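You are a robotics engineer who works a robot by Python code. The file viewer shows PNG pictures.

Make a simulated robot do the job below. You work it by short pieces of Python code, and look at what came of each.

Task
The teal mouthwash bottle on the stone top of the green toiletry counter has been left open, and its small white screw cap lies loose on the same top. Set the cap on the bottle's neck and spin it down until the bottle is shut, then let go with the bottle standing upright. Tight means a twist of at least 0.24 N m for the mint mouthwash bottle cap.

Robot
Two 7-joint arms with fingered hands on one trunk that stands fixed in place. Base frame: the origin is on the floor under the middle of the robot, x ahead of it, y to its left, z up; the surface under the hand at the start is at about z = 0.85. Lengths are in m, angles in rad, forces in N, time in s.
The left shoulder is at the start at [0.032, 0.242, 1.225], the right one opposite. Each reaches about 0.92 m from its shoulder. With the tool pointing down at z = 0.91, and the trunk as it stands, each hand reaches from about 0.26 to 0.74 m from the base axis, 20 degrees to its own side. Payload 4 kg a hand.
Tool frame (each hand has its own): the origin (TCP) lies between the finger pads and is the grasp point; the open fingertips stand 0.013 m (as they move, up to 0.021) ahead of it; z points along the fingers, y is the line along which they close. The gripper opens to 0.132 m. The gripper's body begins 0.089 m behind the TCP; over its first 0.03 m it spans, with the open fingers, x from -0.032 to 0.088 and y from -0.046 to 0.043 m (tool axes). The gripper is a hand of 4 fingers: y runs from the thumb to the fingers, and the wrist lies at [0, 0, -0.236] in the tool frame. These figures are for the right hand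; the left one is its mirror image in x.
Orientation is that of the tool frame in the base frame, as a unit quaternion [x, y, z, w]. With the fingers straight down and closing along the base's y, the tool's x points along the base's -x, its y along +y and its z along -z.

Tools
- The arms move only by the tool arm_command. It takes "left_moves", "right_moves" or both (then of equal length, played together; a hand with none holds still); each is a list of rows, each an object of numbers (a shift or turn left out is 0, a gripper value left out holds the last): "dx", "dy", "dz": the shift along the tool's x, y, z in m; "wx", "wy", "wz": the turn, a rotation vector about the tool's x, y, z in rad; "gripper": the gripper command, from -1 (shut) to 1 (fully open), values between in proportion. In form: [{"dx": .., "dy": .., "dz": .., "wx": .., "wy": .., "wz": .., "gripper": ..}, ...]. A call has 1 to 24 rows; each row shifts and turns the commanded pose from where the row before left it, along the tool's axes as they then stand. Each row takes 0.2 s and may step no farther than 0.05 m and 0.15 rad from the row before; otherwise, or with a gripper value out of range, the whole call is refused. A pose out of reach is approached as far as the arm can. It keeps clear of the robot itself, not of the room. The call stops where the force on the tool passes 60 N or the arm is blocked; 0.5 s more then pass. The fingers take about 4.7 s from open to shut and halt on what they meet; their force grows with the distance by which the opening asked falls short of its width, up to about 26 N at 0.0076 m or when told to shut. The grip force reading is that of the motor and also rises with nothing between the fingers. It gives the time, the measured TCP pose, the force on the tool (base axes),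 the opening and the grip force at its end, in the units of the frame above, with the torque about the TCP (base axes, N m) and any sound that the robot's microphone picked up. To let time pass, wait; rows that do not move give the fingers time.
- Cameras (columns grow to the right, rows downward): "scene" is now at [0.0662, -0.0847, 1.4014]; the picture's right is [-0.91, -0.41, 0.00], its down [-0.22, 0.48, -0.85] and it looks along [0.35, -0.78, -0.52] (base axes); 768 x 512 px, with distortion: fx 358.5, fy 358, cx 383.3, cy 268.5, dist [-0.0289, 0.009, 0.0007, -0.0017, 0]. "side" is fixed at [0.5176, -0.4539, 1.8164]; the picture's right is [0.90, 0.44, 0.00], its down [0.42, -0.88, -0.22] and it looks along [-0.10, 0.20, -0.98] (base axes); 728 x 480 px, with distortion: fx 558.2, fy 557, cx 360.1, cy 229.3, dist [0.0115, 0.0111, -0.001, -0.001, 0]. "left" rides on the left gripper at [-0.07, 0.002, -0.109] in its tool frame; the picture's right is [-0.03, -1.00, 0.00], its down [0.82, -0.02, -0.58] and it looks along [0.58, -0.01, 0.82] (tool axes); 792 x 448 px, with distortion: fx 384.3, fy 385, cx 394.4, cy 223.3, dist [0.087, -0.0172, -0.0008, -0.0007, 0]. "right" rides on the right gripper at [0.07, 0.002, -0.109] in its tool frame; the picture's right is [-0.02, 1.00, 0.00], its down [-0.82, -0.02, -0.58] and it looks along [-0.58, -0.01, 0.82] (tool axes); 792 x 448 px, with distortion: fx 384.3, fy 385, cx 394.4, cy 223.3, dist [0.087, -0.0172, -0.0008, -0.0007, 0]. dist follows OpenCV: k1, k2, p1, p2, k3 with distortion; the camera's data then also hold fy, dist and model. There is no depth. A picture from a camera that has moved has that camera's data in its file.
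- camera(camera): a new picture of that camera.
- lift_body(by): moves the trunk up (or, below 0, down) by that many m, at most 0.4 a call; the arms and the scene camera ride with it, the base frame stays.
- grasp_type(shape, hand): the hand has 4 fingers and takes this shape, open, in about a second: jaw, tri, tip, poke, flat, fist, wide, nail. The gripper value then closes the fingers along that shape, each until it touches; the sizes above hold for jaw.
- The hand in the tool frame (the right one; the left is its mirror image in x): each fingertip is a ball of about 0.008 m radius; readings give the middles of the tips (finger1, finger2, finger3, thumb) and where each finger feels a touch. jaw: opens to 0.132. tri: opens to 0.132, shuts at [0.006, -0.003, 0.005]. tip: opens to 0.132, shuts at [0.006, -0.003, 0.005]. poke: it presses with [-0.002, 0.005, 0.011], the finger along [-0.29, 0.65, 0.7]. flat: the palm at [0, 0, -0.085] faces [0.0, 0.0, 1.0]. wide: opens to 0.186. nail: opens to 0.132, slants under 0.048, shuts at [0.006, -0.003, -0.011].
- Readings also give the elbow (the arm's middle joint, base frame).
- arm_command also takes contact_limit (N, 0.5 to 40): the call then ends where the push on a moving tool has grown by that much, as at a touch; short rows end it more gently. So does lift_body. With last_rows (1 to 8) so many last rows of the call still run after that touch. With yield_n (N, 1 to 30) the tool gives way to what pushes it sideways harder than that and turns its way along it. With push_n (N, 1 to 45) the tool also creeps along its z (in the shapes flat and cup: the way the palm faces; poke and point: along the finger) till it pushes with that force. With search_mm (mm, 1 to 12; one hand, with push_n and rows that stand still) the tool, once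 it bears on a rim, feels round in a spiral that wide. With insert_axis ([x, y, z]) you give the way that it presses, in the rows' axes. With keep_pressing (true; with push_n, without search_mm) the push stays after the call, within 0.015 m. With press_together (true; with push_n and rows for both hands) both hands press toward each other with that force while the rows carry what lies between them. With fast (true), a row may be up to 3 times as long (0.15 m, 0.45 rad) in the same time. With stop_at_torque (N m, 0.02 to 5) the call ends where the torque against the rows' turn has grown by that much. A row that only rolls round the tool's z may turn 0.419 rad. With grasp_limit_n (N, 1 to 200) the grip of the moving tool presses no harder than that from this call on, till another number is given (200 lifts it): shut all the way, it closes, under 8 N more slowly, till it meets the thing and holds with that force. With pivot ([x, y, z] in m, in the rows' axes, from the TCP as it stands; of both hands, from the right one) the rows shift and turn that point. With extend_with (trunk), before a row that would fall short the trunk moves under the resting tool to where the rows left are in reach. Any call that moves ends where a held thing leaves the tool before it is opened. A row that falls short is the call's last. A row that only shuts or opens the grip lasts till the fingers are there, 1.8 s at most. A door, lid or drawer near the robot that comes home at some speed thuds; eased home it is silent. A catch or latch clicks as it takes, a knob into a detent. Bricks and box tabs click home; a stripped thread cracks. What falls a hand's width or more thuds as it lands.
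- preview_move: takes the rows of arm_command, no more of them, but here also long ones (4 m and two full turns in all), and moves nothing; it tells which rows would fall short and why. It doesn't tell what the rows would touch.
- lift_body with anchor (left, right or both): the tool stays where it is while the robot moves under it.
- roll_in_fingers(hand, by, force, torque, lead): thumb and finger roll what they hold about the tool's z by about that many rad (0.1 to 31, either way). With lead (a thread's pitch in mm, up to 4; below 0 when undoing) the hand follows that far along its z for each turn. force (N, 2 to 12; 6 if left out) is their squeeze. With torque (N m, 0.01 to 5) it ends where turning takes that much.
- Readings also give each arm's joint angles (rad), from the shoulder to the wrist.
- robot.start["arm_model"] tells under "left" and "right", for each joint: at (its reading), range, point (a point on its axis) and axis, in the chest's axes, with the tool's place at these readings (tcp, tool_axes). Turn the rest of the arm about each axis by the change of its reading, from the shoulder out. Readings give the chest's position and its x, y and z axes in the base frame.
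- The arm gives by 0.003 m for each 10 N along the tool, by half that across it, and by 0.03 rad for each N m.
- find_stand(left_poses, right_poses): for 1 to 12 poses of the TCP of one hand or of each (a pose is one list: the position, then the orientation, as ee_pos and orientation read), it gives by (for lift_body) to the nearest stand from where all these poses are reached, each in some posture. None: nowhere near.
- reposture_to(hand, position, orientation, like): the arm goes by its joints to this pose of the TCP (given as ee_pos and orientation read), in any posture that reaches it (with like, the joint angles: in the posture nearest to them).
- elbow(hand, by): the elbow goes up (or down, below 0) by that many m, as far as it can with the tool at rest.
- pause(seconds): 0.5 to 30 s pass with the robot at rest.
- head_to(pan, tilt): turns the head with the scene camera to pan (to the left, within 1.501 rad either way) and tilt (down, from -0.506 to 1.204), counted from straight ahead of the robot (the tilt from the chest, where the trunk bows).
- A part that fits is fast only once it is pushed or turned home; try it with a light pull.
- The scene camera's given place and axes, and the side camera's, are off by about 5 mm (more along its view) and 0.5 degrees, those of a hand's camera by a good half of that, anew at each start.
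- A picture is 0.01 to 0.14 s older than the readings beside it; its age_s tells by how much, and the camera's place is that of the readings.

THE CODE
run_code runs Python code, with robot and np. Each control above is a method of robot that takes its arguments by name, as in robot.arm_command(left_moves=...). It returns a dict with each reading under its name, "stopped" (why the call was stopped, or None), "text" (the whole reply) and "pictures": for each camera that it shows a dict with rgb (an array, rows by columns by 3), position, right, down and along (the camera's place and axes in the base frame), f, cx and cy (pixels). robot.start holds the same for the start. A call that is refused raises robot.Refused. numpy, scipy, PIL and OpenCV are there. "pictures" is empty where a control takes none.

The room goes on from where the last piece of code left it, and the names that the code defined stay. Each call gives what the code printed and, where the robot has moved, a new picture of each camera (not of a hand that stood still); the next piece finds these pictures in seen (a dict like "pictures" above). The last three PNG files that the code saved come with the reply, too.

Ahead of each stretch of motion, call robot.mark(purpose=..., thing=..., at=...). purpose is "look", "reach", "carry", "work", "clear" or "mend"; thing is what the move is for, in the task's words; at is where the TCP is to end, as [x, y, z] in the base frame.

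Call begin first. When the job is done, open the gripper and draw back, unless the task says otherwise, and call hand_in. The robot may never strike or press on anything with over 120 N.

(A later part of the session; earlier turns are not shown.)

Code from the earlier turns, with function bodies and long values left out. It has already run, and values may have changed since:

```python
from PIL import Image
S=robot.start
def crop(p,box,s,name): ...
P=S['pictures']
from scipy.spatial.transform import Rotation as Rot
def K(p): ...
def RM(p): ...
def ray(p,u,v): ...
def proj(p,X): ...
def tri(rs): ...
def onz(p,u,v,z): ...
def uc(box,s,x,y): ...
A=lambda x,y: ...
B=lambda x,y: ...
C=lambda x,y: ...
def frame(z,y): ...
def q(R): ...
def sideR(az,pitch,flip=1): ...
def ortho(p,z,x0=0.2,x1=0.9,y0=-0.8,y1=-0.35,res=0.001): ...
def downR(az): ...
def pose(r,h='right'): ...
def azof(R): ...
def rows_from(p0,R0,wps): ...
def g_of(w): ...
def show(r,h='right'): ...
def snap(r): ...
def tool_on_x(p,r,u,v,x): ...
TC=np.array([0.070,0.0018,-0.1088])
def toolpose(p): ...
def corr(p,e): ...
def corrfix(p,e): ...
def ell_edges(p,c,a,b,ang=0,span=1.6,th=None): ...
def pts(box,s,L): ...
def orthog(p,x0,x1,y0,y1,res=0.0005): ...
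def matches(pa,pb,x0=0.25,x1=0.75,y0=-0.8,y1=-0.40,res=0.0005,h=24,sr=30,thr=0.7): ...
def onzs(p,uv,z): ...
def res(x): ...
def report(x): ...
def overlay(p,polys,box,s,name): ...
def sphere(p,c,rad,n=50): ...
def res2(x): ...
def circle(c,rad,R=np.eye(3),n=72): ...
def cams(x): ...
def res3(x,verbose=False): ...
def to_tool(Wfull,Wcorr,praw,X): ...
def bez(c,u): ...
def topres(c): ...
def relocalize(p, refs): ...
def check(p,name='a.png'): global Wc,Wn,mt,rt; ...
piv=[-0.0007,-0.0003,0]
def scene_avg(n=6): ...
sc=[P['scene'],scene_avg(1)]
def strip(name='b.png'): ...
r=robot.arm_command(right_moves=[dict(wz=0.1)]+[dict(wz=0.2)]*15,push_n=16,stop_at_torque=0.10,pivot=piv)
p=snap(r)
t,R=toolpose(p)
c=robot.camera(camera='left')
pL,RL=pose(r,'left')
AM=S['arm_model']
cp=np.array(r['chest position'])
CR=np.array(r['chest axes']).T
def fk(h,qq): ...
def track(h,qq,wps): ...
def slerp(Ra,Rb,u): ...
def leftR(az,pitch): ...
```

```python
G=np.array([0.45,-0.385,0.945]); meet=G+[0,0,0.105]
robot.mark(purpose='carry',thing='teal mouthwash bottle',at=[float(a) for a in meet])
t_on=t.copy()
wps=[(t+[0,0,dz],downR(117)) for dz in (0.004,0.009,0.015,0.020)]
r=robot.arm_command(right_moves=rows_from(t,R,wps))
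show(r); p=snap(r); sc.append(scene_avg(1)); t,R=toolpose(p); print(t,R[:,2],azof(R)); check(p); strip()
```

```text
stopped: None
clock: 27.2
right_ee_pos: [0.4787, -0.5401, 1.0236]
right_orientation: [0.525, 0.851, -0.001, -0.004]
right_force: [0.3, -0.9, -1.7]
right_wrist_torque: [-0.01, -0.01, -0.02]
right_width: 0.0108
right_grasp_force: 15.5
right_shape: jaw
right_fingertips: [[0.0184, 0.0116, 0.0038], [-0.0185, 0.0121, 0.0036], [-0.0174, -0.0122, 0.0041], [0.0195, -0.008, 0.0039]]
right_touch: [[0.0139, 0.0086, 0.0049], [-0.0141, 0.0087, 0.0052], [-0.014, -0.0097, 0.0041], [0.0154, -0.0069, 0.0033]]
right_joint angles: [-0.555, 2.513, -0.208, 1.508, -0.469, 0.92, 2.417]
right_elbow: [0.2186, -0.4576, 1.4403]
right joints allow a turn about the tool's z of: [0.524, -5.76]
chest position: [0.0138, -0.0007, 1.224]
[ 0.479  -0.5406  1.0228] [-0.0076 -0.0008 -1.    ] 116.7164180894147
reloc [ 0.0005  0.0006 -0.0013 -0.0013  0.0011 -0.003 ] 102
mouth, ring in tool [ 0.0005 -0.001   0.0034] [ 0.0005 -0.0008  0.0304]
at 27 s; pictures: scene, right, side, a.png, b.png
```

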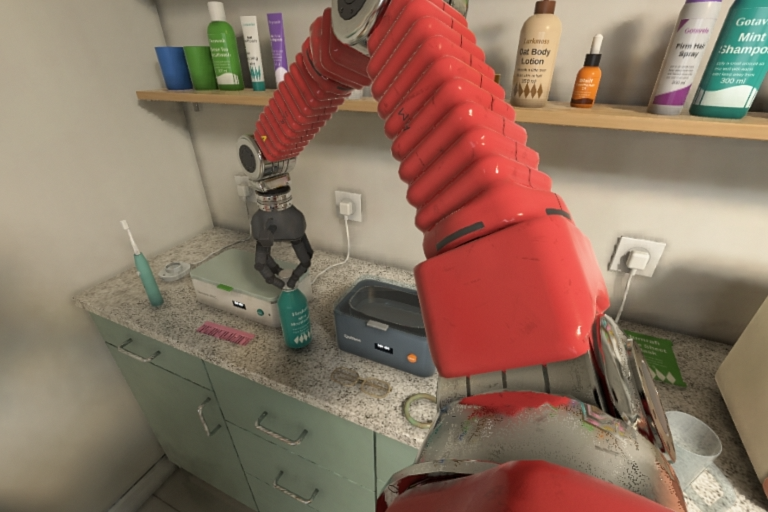

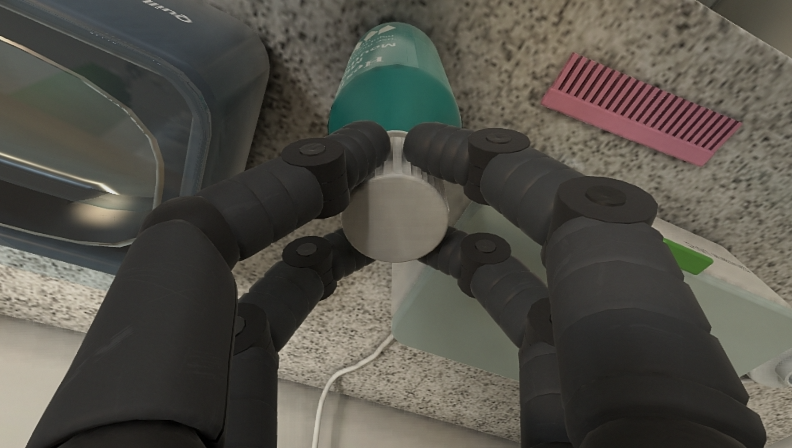

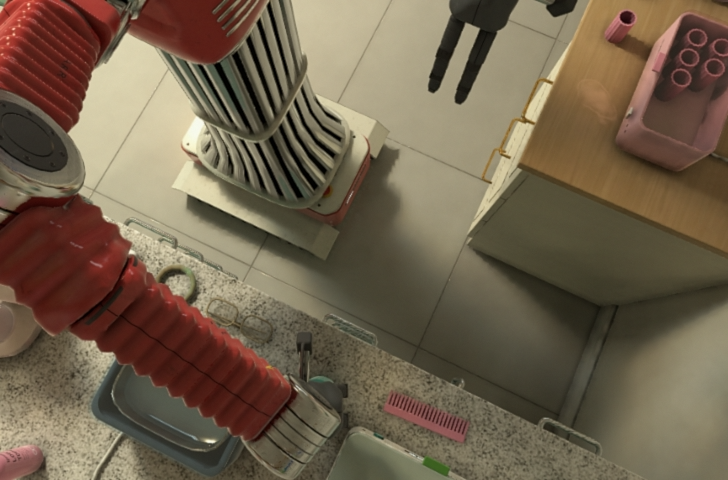

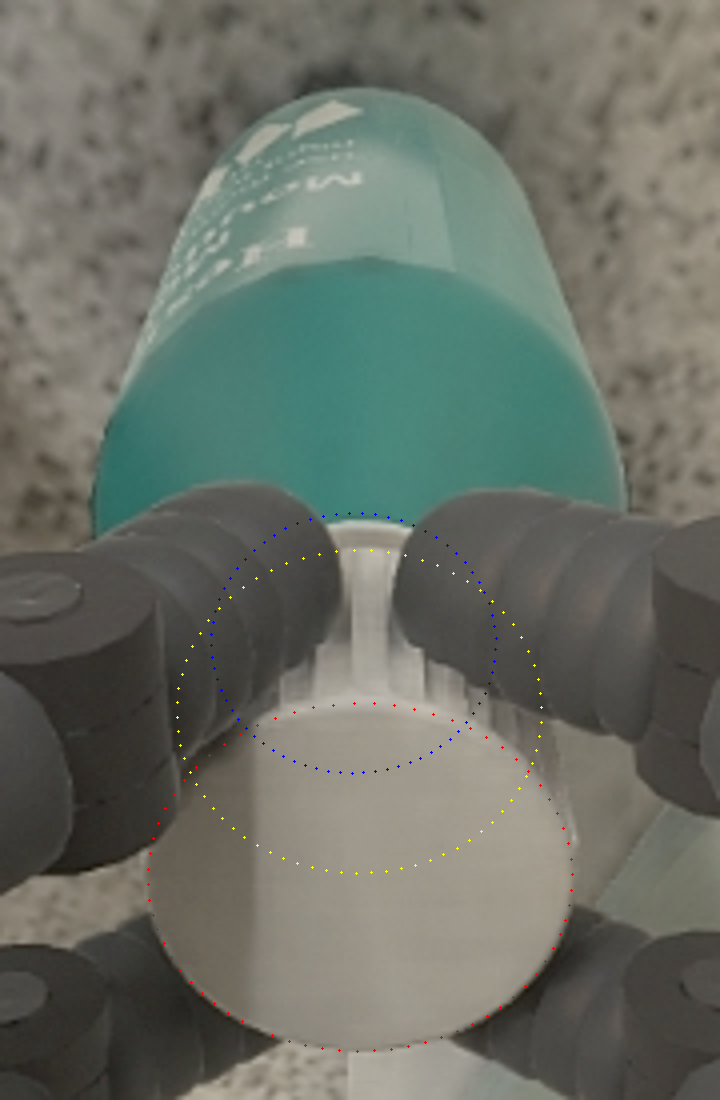

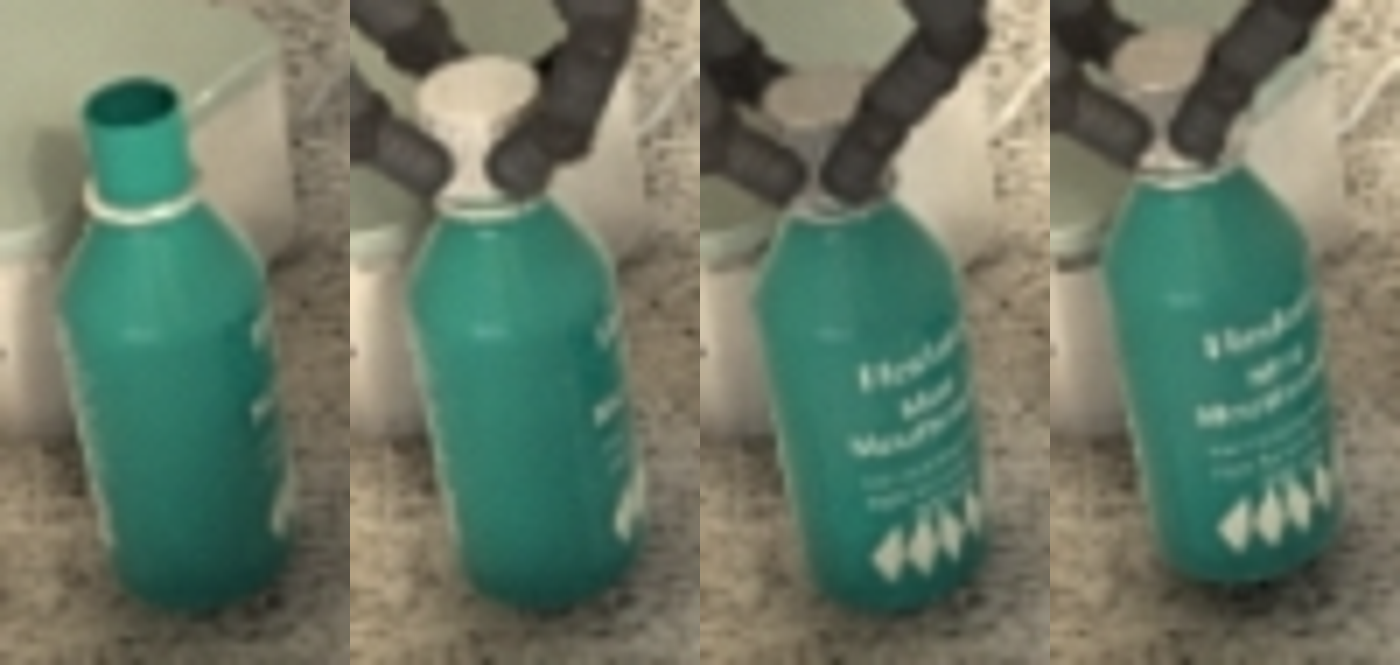

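```python
def toolposeL(p):
    Mx=np.diag([-1,1,1.]); a=np.array([0.5768,-0.0147,0.8167]);a/=np.linalg.norm(a); ri=np.array([-0.0255,-0.9997,0]); ri-=a*(ri@a); ri/=np.linalg.norm(ri)
    M=np.array([ri,np.cross(a,ri),a]); R=Rot.from_matrix(RM(p).T@M).as_matrix(); return p['position']-R@(Mx@TC),R
pl=robot.camera(camera='left')['pictures']['left']; pL,RL=toolposeL(pl); print(pL,RL,r['left_ee_pos'])
G=np.array([0.45,-0.385,0.942]); meet=np.array([0.45,-0.385,1.05])
N=18
def plan(az,pi_):
    RLg=leftR(az,pi_); lw=[];rw=[]
    for i in range(1,N+1):
        u=i/N; s=u*u*(3-2*u)
        lw.append((bez([pL,G-0.17*RLg[:,2],G-0.003*RLg[:,2]],s),slerp(RL,RLg,min(1,i/14))))
        u2=min(1,i/15); s2=u2*u2*(3-2*u2)
        rw.append((bez([t,[t[0],t[1]+0.02,meet[2]],meet],s2),slerp(R,downR(225),u2)))
    return rows_from(pL,RL,lw),rows_from(t,R,rw),RLg
ok=False
for az,pi_ in ((-90,16),(-85,16),(-93,15),(-80,12)):
    lr,rr,RLg=plan(az,pi_); txt=robot.preview_move(left_moves=lr,right_moves=rr)['text']; print(az,pi_,txt)
    if txt.startswith('every row'): ok=True;break
if ok:
    robot.mark(purpose='carry',thing='teal mouthwash bottle',at=[float(a) for a in meet])
    r=robot.arm_command(left_moves=lr,right_moves=rr); show(r,'both')
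    p=snap(r); t,R=toolpose(p); pl=robot.camera(camera='left')['pictures']['left']; pL,RL=toolposeL(pl); print(t,R[:,2],azof(R),pL,RL)
```

```text
[ 0.4694 -0.0358  1.1716] [[-1.      0.0006 -0.0038]
 [ 0.0006  1.     -0.0007]
 [ 0.0038 -0.0007 -1.    ]] [0.47, -0.0371, 1.1704]
-90 16 every row is in reach
left fingertips at the last pose, as now bent (base frame): [[0.524, -0.393, 0.959], [0.524, -0.383, 0.925], [0.376, -0.383, 0.924], [0.376, -0.393, 0.959]]
right fingertips at the last pose, as now bent (base frame): [[0.429, -0.388, 1.047], [0.454, -0.362, 1.047], [0.471, -0.379, 1.047], [0.442, -0.403, 1.047]]
stopped: None
clock: 31.8
left_ee_pos: [0.4501, -0.3834, 0.9425]
left_orientation: [0.565, 0.566, -0.424, 0.425]
left_force: [-0.1, 0.5, 0.9]
left_wrist_torque: [0.0, -0.03, 0.01]
left_width: 0.1317
left_grasp_force: 0.0
left_shape: jaw
left_fingertips: [[-0.0183, 0.0738, 0.0054], [0.0175, 0.0743, 0.0052], [0.0179, -0.0747, 0.0052], [-0.0184, -0.0735, 0.0064]]
left_joint angles: [1.508, -0.291, -2.147, 1.086, -2.105, -0.311, -0.951]
left_elbow: [0.3616, 0.1149, 1.1712]
right_ee_pos: [0.4488, -0.3835, 1.0509]
right_orientation: [-0.379, 0.925, 0.003, -0.001]
right_force: [0.9, 0.9, -1.4]
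right_wrist_torque: [-0.03, 0.0, 0.01]
right_width: 0.0108
right_grasp_force: 15.3
right_shape: jaw
right_fingertips: [[0.0184, 0.0116, 0.0038], [-0.0185, 0.0121, 0.0036], [-0.0174, -0.0122, 0.0041], [0.0195, -0.008, 0.0039]]
right_touch: [[0.0139, 0.0094, 0.0054], [-0.0144, 0.009, 0.0047], [-0.0146, -0.0101, 0.0032], [0.0156, -0.0074, 0.0036]]
right_joint angles: [-0.45, 2.3, 0.278, 1.902, -1.016, 1.101, 1.274]
right_elbow: [0.1724, -0.4994, 1.423]
left joints allow a turn about the tool's z of: [2.443, -1.571]
right joints allow a turn about the tool's z of: [1.92, -4.363]
chest position: [0.0135, -0.0006, 1.2239]
[ 0.4498 -0.3836  1.049 ] [-0.0057  0.0059 -1.    ] -135.5198713932537 [ 0.4507 -0.3813  0.9418] [[-0.0013  1.      0.0018]
 [ 0.2803  0.0021 -0.9599]
 [-0.9599 -0.0008 -0.2803]]
at 32 s; pictures: scene, right, left, side
```

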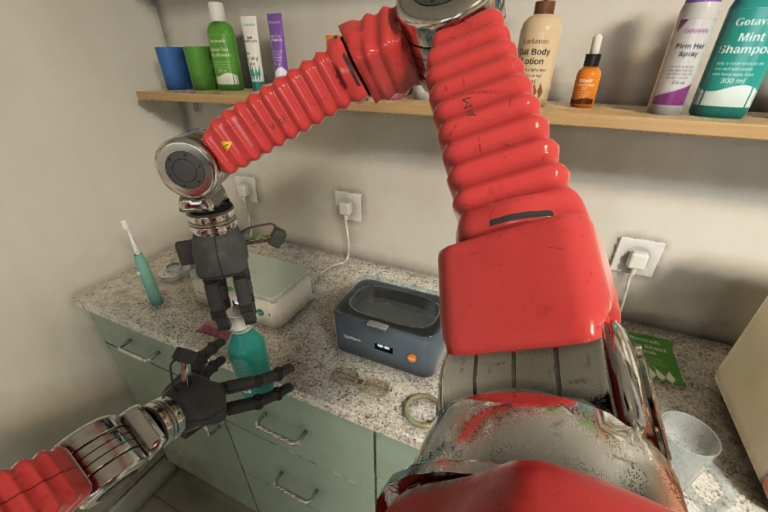

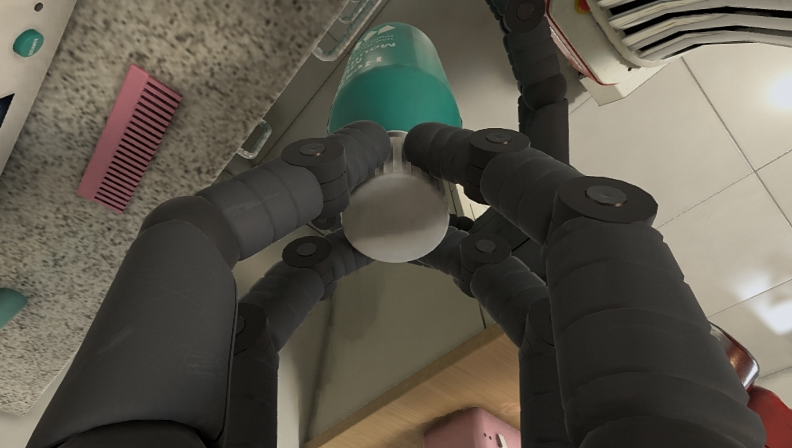

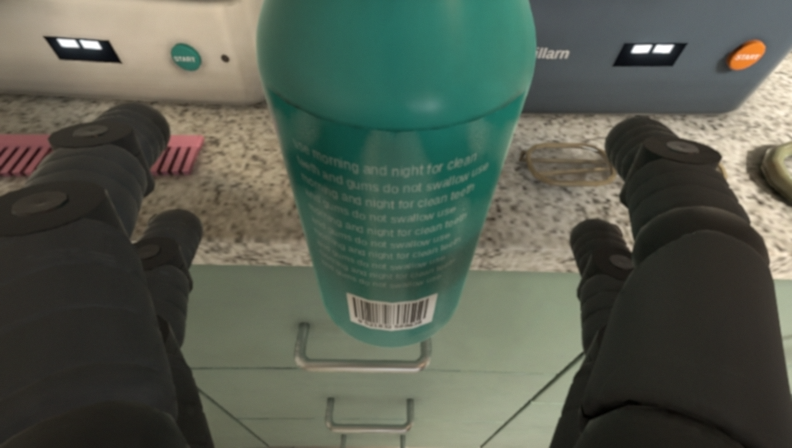

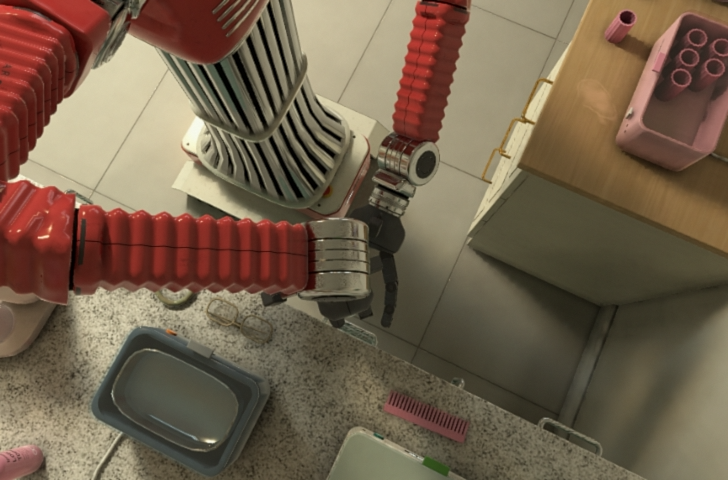

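```python
robot.mark(purpose='reach',thing='teal mouthwash bottle',at=[0.449,-0.381,0.942])
r=robot.arm_command(left_moves=[dict(dy=-0.0015,dz=-0.0015,gripper=-1),dict(gripper=-1),dict(gripper=-1)],grasp_limit_n=16); show(r,'both')
```

```text
stopped: None
clock: 32.9
left_ee_pos: [0.4492, -0.3812, 0.9427]
left_orientation: [0.565, 0.566, -0.424, 0.425]
left_force: [0.8, 0.5, -0.7]
left_mean force: [-0.19, 0.16, -0.08]
left_wrist_torque: [0.0, 0.01, -0.01]
left_width: 0.1126
left_grasp_force: 0.0
left_shape: jaw
left_fingertips: [[-0.018, 0.0621, 0.0052], [0.0183, 0.0624, 0.0057], [0.0181, -0.0619, 0.006], [-0.0179, -0.0631, 0.0059]]
left_joint angles: [1.506, -0.279, -2.136, 1.103, -2.101, -0.3, -0.963]
left_elbow: [0.3626, 0.1227, 1.1704]
right_ee_pos: [0.4488, -0.3835, 1.0508]
right_orientation: [-0.379, 0.925, 0.003, -0.001]
right_force: [-0.4, -0.4, -2.2]
right_mean force: [0.41, 0.04, -1.95]
right_wrist_torque: [0.02, 0.01, 0.02]
right_width: 0.0108
right_grasp_force: 15.3
right_shape: jaw
right_fingertips: [[0.0184, 0.0116, 0.0038], [-0.0185, 0.0121, 0.0036], [-0.0174, -0.0122, 0.0041], [0.0195, -0.008, 0.0039]]
right_touch: [[0.0135, 0.0087, 0.0046], [-0.0146, 0.0093, 0.0056], [-0.0132, -0.0101, 0.0042], [0.0154, -0.0072, 0.0033]]
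right_joint angles: [-0.45, 2.3, 0.278, 1.902, -1.016, 1.101, 1.274]
right_elbow: [0.1724, -0.4994, 1.423]
left joints allow a turn about the tool's z of: [2.443, -1.745]
chest position: [0.0135, -0.0006, 1.2239]
at 33 s; pictures: scene, left, side
```

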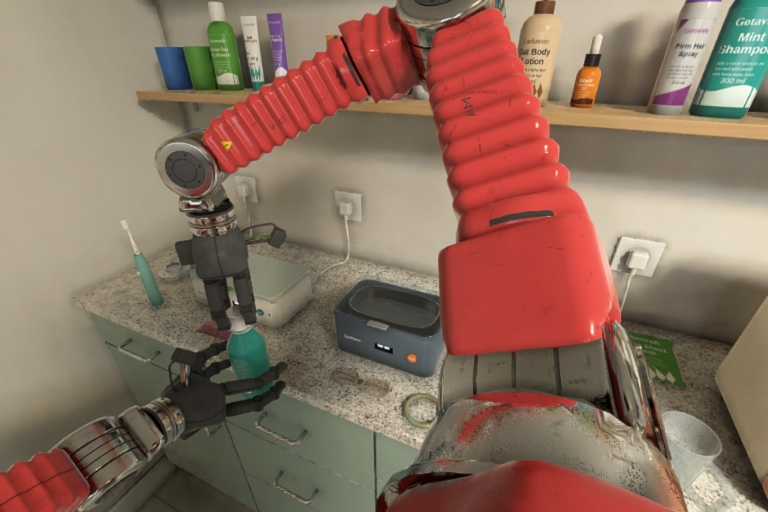

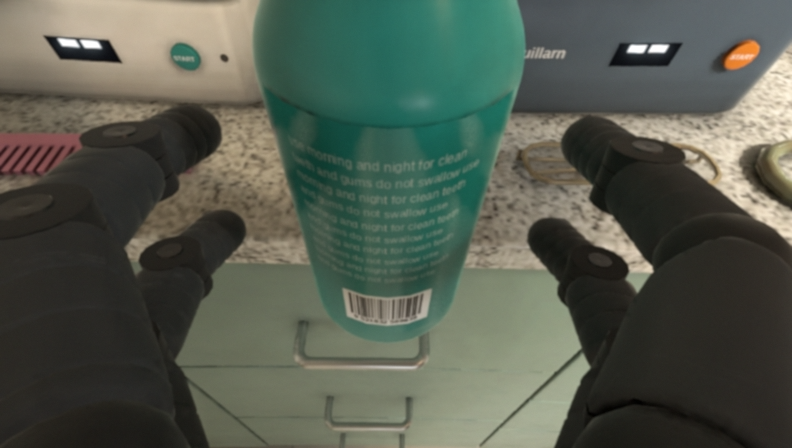

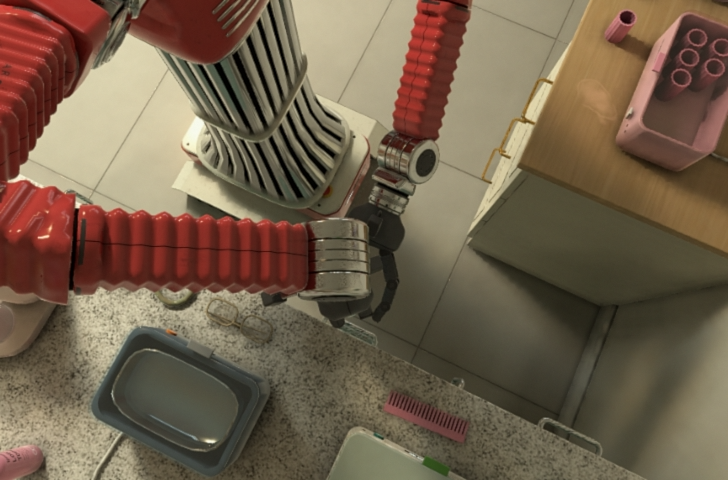

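```python
r=robot.pause(seconds=0.5); show(r,'both')
p=snap(r); pl0=robot.camera(camera='left')['pictures']['left']; pr0=p
Image.fromarray(np.vstack([pl0['rgb'],p['rgb']])).save('a.png')
```

```text
stopped: None
clock: 35.6
left_ee_pos: [0.4491, -0.3813, 0.9427]
left_orientation: [0.565, 0.566, -0.423, 0.425]
left_force: [0.0, -0.8, 0.9]
left_mean force: [-0.07, -0.24, -0.05]
left_wrist_torque: [0.02, 0.03, 0.0]
left_width: 0.0522
left_grasp_force: 15.6
left_shape: jaw
left_fingertips: [[-0.0184, 0.0335, 0.0044], [0.0185, 0.0347, 0.0053], [0.0183, -0.0352, 0.0047], [-0.0176, -0.0331, 0.0045]]
left_touch: [[-0.0177, 0.0287, 0.0036], [0.0174, 0.0301, 0.0058], [0.0175, -0.0301, 0.0065], [-0.0178, -0.0282, 0.0015]]
left_joint angles: [1.506, -0.279, -2.136, 1.103, -2.101, -0.3, -0.963]
left_elbow: [0.3626, 0.1227, 1.1704]
right_ee_pos: [0.4489, -0.3835, 1.0509]
right_orientation: [-0.379, 0.926, 0.003, -0.001]
right_force: [0.5, 0.6, -1.2]
right_mean force: [0.19, -0.01, -2.0]
right_wrist_torque: [0.02, 0.0, -0.02]
right_width: 0.0108
right_grasp_force: 15.1
right_shape: jaw
right_fingertips: [[0.0184, 0.0116, 0.0038], [-0.0185, 0.0121, 0.0036], [-0.0174, -0.0122, 0.0041], [0.0195, -0.008, 0.0039]]
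right_touch: [[0.0138, 0.0091, 0.0055], [-0.0139, 0.0091, 0.0055], [-0.0134, -0.0103, 0.0053], [0.0152, -0.0068, 0.0043]]
right_joint angles: [-0.449, 2.3, 0.278, 1.902, -1.016, 1.101, 1.276]
right_elbow: [0.1724, -0.4994, 1.423]
chest position: [0.0135, -0.0006, 1.2239]
at 36 s; pictures: scene, left, side, a.png
```

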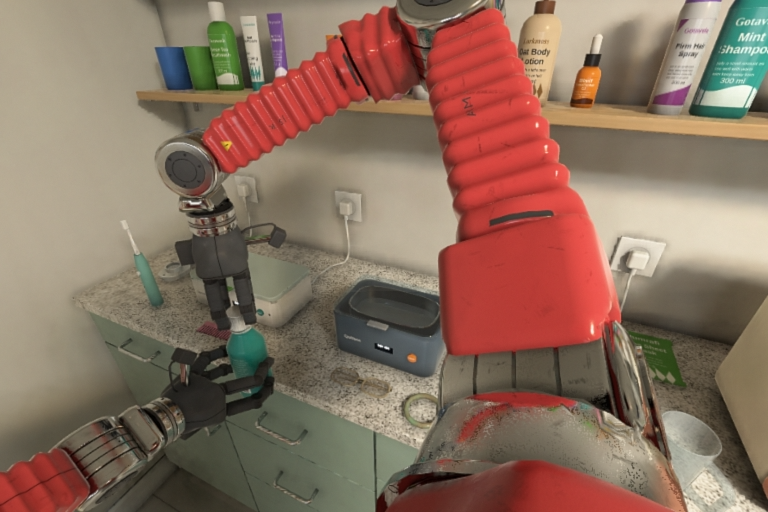

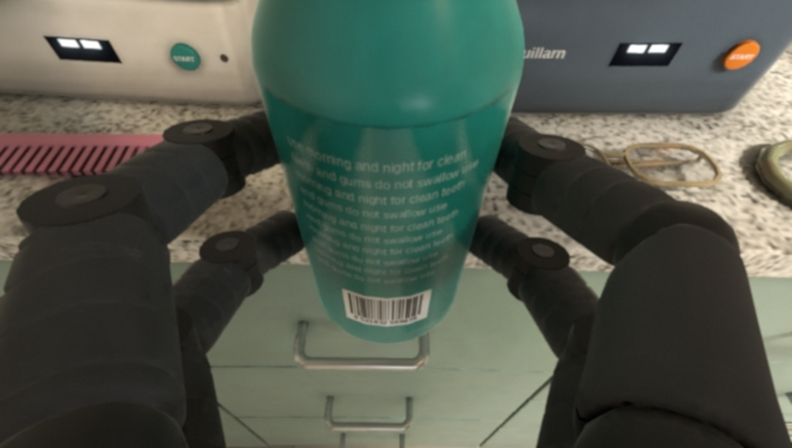

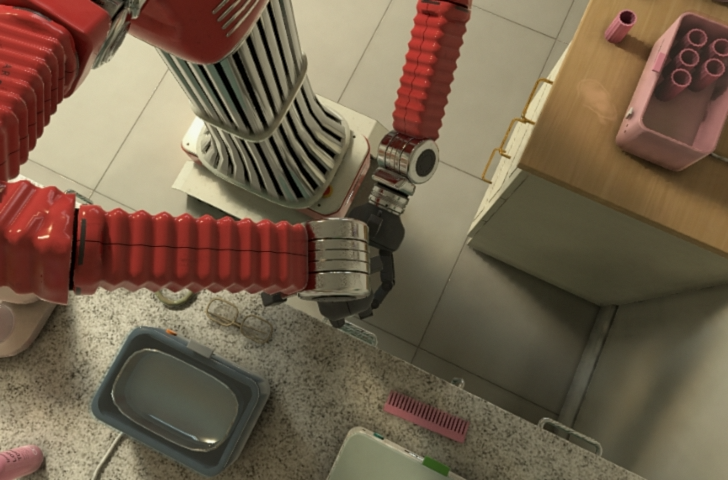

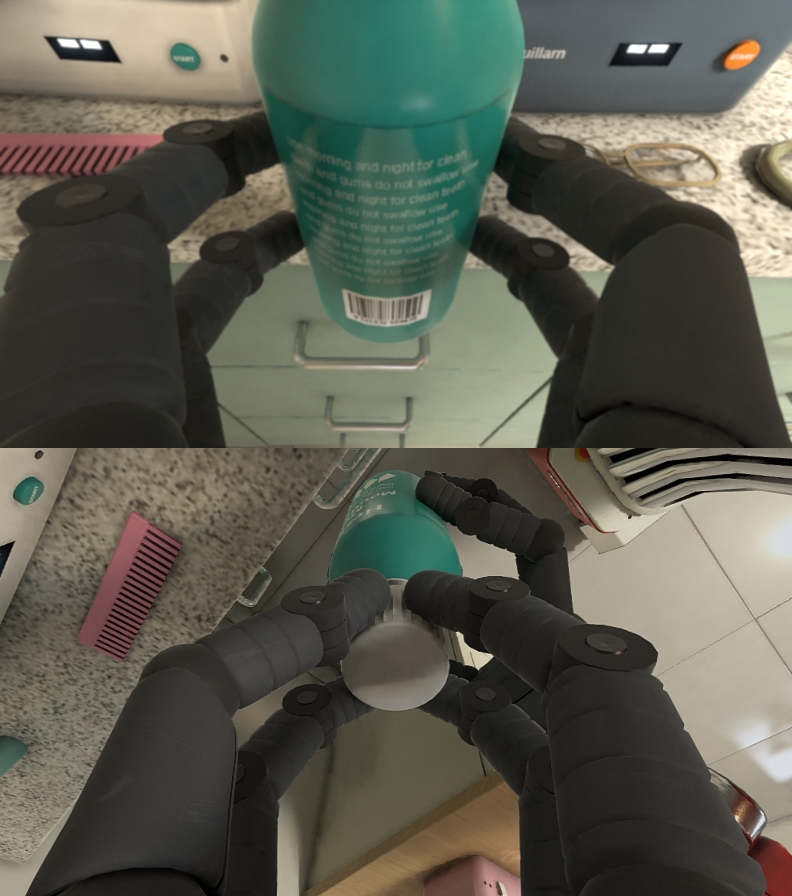

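```python
robot.mark(purpose='work',thing='small white screw cap',at=[0.449,-0.3835,1.050])
r=robot.arm_command(right_moves=[dict(wz=0.06,dz=0.00003,gripper=-1)]*22,stop_at_torque=0.31,pivot=piv,grasp_limit_n=20); show(r,'both')
p=snap(r); t,R=toolpose(p); print(t,R[:,2],azof(R)); crop(p,(305,0,485,275),4,'a.png')
```

```text
stopped: stopped in row 5 (right hand): the torque grew by the amount asked; the commanded pose is now the measured one
clock: 37.7
left_ee_pos: [0.4479, -0.3811, 0.9441]
left_orientation: [0.571, 0.561, -0.426, 0.421]
left_force: [0.7, -1.4, 0.4]
left_wrist_torque: [0.04, 0.0, -0.12]
left_width: 0.0515
left_grasp_force: 15.9
left_shape: jaw
left_fingertips: [[-0.0184, 0.0335, 0.0044], [0.0185, 0.0347, 0.0053], [0.018, -0.034, 0.0051], [-0.0178, -0.0319, 0.0049]]
left_touch: [[-0.0182, 0.029, 0.0035], [0.018, 0.0303, 0.006], [0.0177, -0.0293, 0.0063], [-0.0181, -0.0271, 0.0032]]
left_joint angles: [1.524, -0.293, -2.162, 1.091, -2.11, -0.328, -0.932]
left_elbow: [0.3602, 0.1137, 1.1767]
right_ee_pos: [0.4497, -0.3847, 1.0512]
right_orientation: [-0.266, 0.964, 0.004, -0.001]
right_force: [-0.4, 0.5, -1.6]
right_wrist_torque: [0.02, 0.0, 0.13]
right_width: 0.01
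right_grasp_force: 19.7
right_shape: jaw
right_fingertips: [[0.0184, 0.0116, 0.0038], [-0.0178, 0.0107, 0.0042], [-0.0178, -0.0106, 0.0039], [0.0203, -0.0083, 0.0033]]
right_touch: [[0.0141, 0.0087, 0.0088], [-0.0134, 0.0087, 0.006], [-0.014, -0.0094, 0.0071], [0.015, -0.006, 0.003]]
right_joint angles: [-0.433, 2.335, 0.237, 1.904, -0.977, 1.068, 1.487]
right_elbow: [0.1748, -0.4919, 1.4328]
right joints allow a turn about the tool's z of: [1.571, -4.538]
chest position: [0.0134, -0.0008, 1.2239]
stopped in row 5 (right hand): the torque grew by the amount asked; the commanded pose is now the measured one
[ 0.4501 -0.3832  1.051 ] [-0.0054  0.0079 -1.    ] -149.07267478260275
at 38 s; pictures: scene, right, side, a.png
```

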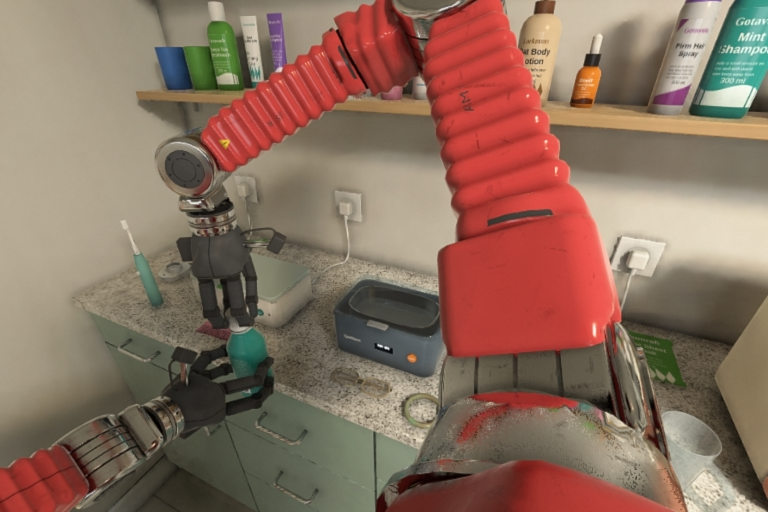

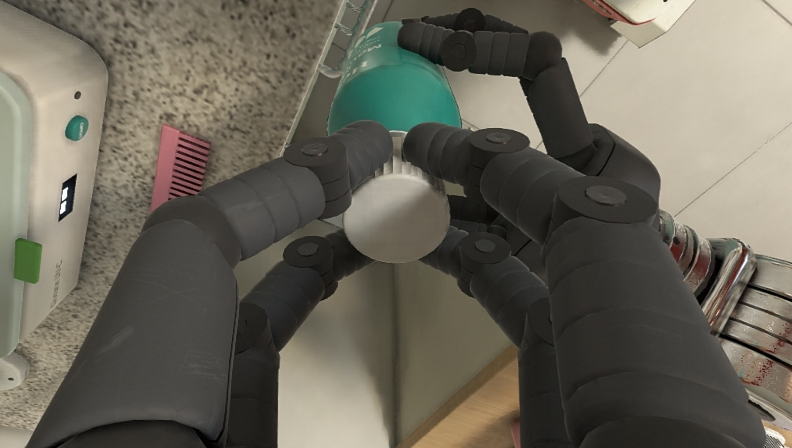

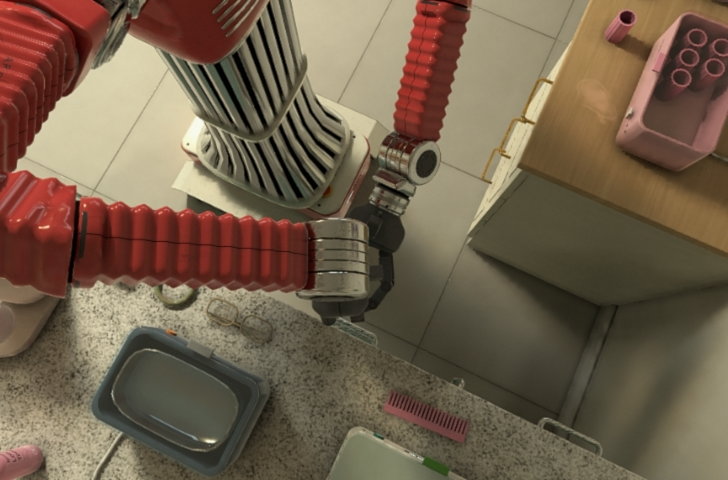

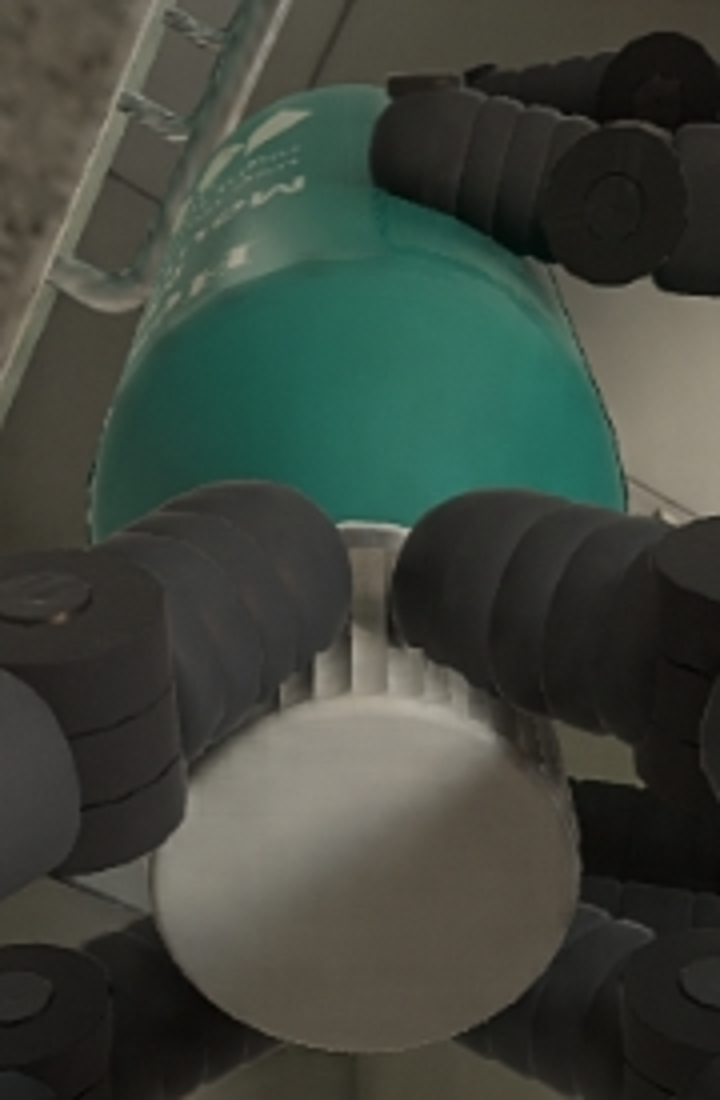

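```python
r=robot.arm_command(right_moves=[dict(wz=0.02)]*3,stop_at_torque=0.30,pivot=piv); show(r,'both')
p=snap(r); t,R=toolpose(p); print(t,R[:,2],azof(R)); crop(p,(305,0,485,275),4,'a.png')
pl1=robot.camera(camera='left')['pictures']['left']
Image.fromarray(np.hstack([pl0['rgb'][:,200:580],pl1['rgb'][:,200:580]])).save('b.png')
```

```text
stopped: None
clock: 38.6
left_ee_pos: [0.4478, -0.3812, 0.9429]
left_orientation: [0.573, 0.56, -0.427, 0.42]
left_force: [-0.1, -1.0, 0.1]
left_wrist_torque: [0.13, 0.02, -0.35]
left_width: 0.0515
left_grasp_force: 15.9
left_shape: jaw
left_fingertips: [[-0.0184, 0.0335, 0.0044], [0.0185, 0.0347, 0.0053], [0.018, -0.034, 0.0051], [-0.0178, -0.0319, 0.0049]]
left_touch: [[-0.0173, 0.0288, 0.0038], [0.0187, 0.0303, 0.0053], [0.0181, -0.0289, 0.0061], [-0.0175, -0.0267, 0.0034]]
left_joint angles: [1.525, -0.295, -2.169, 1.087, -2.114, -0.337, -0.927]
left_elbow: [0.3622, 0.1162, 1.1763]
right_ee_pos: [0.4497, -0.3843, 1.0509]
right_orientation: [-0.243, 0.97, 0.006, -0.002]
right_force: [-0.3, 0.9, -2.1]
right_wrist_torque: [0.05, 0.0, 0.31]
right_width: 0.01
right_grasp_force: 19.5
right_shape: jaw
right_fingertips: [[0.0184, 0.0116, 0.0038], [-0.0186, 0.0119, 0.004], [-0.0178, -0.0106, 0.0039], [0.0203, -0.0083, 0.0033]]
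right_touch: [[0.0142, 0.008, 0.0087], [-0.0141, 0.0096, 0.0058], [-0.0143, -0.0088, 0.0081], [0.0144, -0.0062, 0.003]]
right_joint angles: [-0.431, 2.342, 0.229, 1.902, -0.965, 1.061, 1.527]
right_elbow: [0.1754, -0.493, 1.432]
right joints allow a turn about the tool's z of: [1.571, -4.712]
chest position: [0.0135, -0.0005, 1.2239]
[ 0.4491 -0.382   1.0505] [-0.0068  0.0111 -0.9999] -151.84508678492296
at 39 s; pictures: scene, side, a.png, b.png
```

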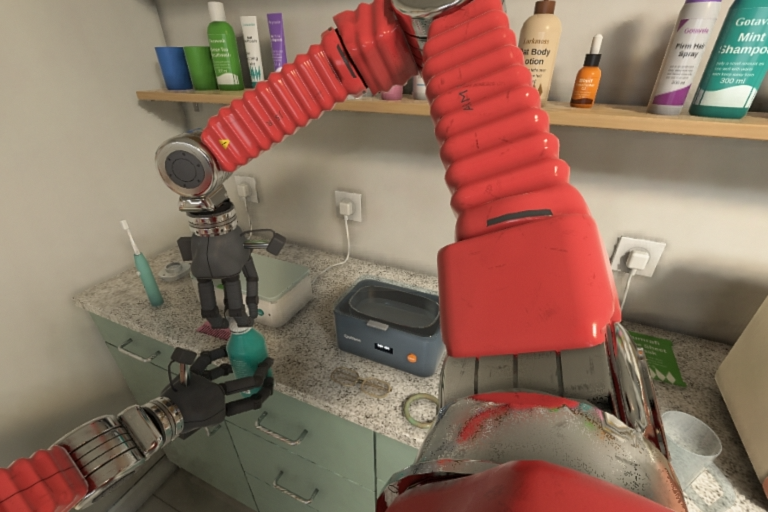

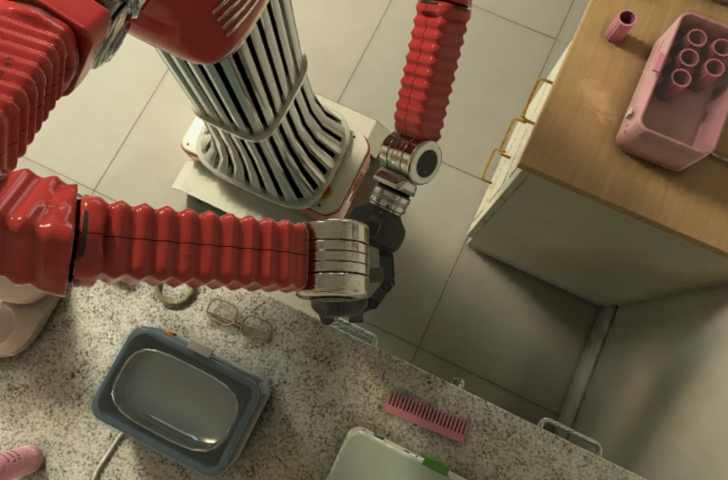

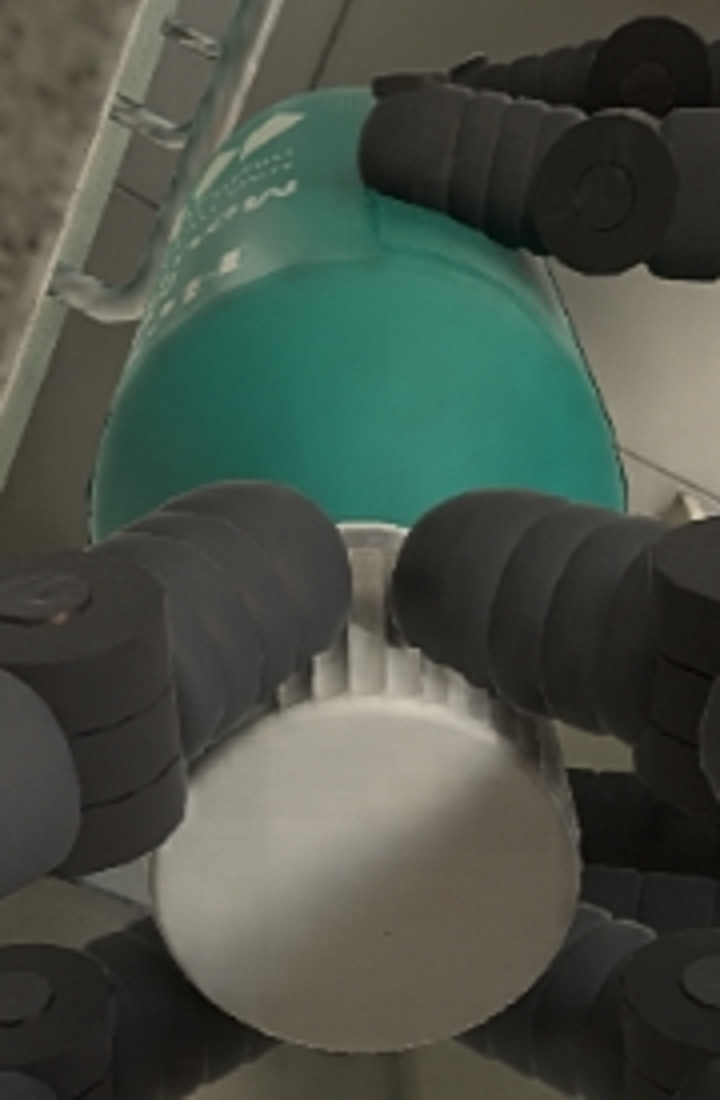

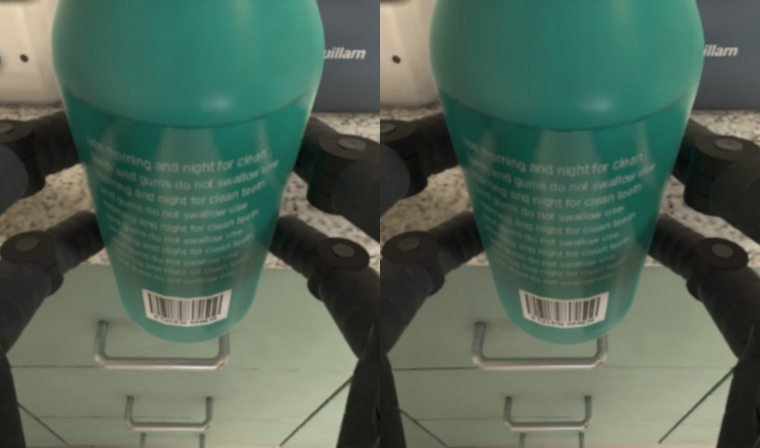

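```python
robot.mark(purpose='clear',thing='teal mouthwash bottle',at=[0.448,-0.29,0.99])
r=robot.arm_command(left_moves=[dict(gripper=g_of(0.09))]); print(r['stopped'],r['left_width'],r['right_force'],r['right_wrist_torque'],r['right_width'])
if r['left_width']>0.08 and not r['stopped']:
    p=snap(r); t,R=toolpose(p); pL,RL=pose(r,'left')
    back=np.array([0.4785,-0.540,1.020]); N=11; lw=[];rw=[]
    for i in range(1,N+1):
        u=i/N; s=u*u*(3-2*u)
        lw.append((bez([pL,pL+[0,0.06,0.015],pL+[0,0.09,0.05]],s),RL))
        rw.append((bez([t,[back[0],back[1]+0.01,1.05],back],s),slerp(R,downR(166),s)))
    robot.mark(purpose='carry',thing='teal mouthwash bottle',at=[0.4785,-0.540,1.012])
    r=robot.arm_command(left_moves=rows_from(pL,RL,lw),right_moves=rows_from(t,R,rw)); show(r,'both')
    p=snap(r); t,R=toolpose(p); print(t,R[:,2],azof(R)); check(p); sc.append(scene_avg(1)); strip()
```

```text
None 0.0871 [-0.3, 0.1, -1.9] [0.01, 0.0, -0.02] 0.0101
stopped: None
clock: 43.0
left_ee_pos: [0.4479, -0.2908, 0.9932]
left_orientation: [0.569, 0.562, -0.426, 0.424]
left_force: [-0.6, 0.2, 0.5]
left_wrist_torque: [-0.01, 0.0, 0.04]
left_width: 0.0871
left_grasp_force: 0.0
left_shape: jaw
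left_fingertips: [[-0.0173, 0.0526, 0.0054], [0.0181, 0.0531, 0.0055], [0.0179, -0.0526, 0.0044], [-0.0182, -0.0528, 0.005]]
left_joint angles: [1.614, 0.023, -2.042, 1.492, -2.084, -0.216, -1.068]
left_elbow: [0.3866, 0.2226, 1.2079]
right_ee_pos: [0.4784, -0.5395, 1.0209]
right_orientation: [0.12, 0.993, 0.001, 0.0]
right_force: [0.2, 1.1, -1.9]
right_wrist_torque: [0.0, -0.03, 0.02]
right_width: 0.0101
right_grasp_force: 20.0
right_shape: jaw
right_fingertips: [[0.0184, 0.0116, 0.0038], [-0.018, 0.0111, 0.0045], [-0.0178, -0.0106, 0.0039], [0.0203, -0.0083, 0.0033]]
right_touch: [[0.0143, 0.0088, 0.0073], [-0.0132, 0.0086, 0.006], [-0.0144, -0.0089, 0.0055], [0.0147, -0.0062, 0.0032]]
right_joint angles: [-0.525, 2.272, 0.042, 1.515, -0.859, 1.063, 1.791]
right_elbow: [0.1844, -0.5096, 1.4004]
left joints allow a turn about the tool's z of: [2.443, -4.189]
right joints allow a turn about the tool's z of: [1.396, -4.887]
chest position: [0.0133, -0.0007, 1.2239]
[ 0.4794 -0.5406  1.0205] [ 0.0034  0.0035 -1.    ] 166.26176486113647
reloc [ 0.0001  0.001   0.0001 -0.0044  0.0018 -0.0001] 286
mouth, ring in tool [ 0.0012 -0.0003  0.0024] [ 0.0012 -0.0003  0.0294]
at 43 s; pictures: scene, right, left, side, a.png, b.png
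```

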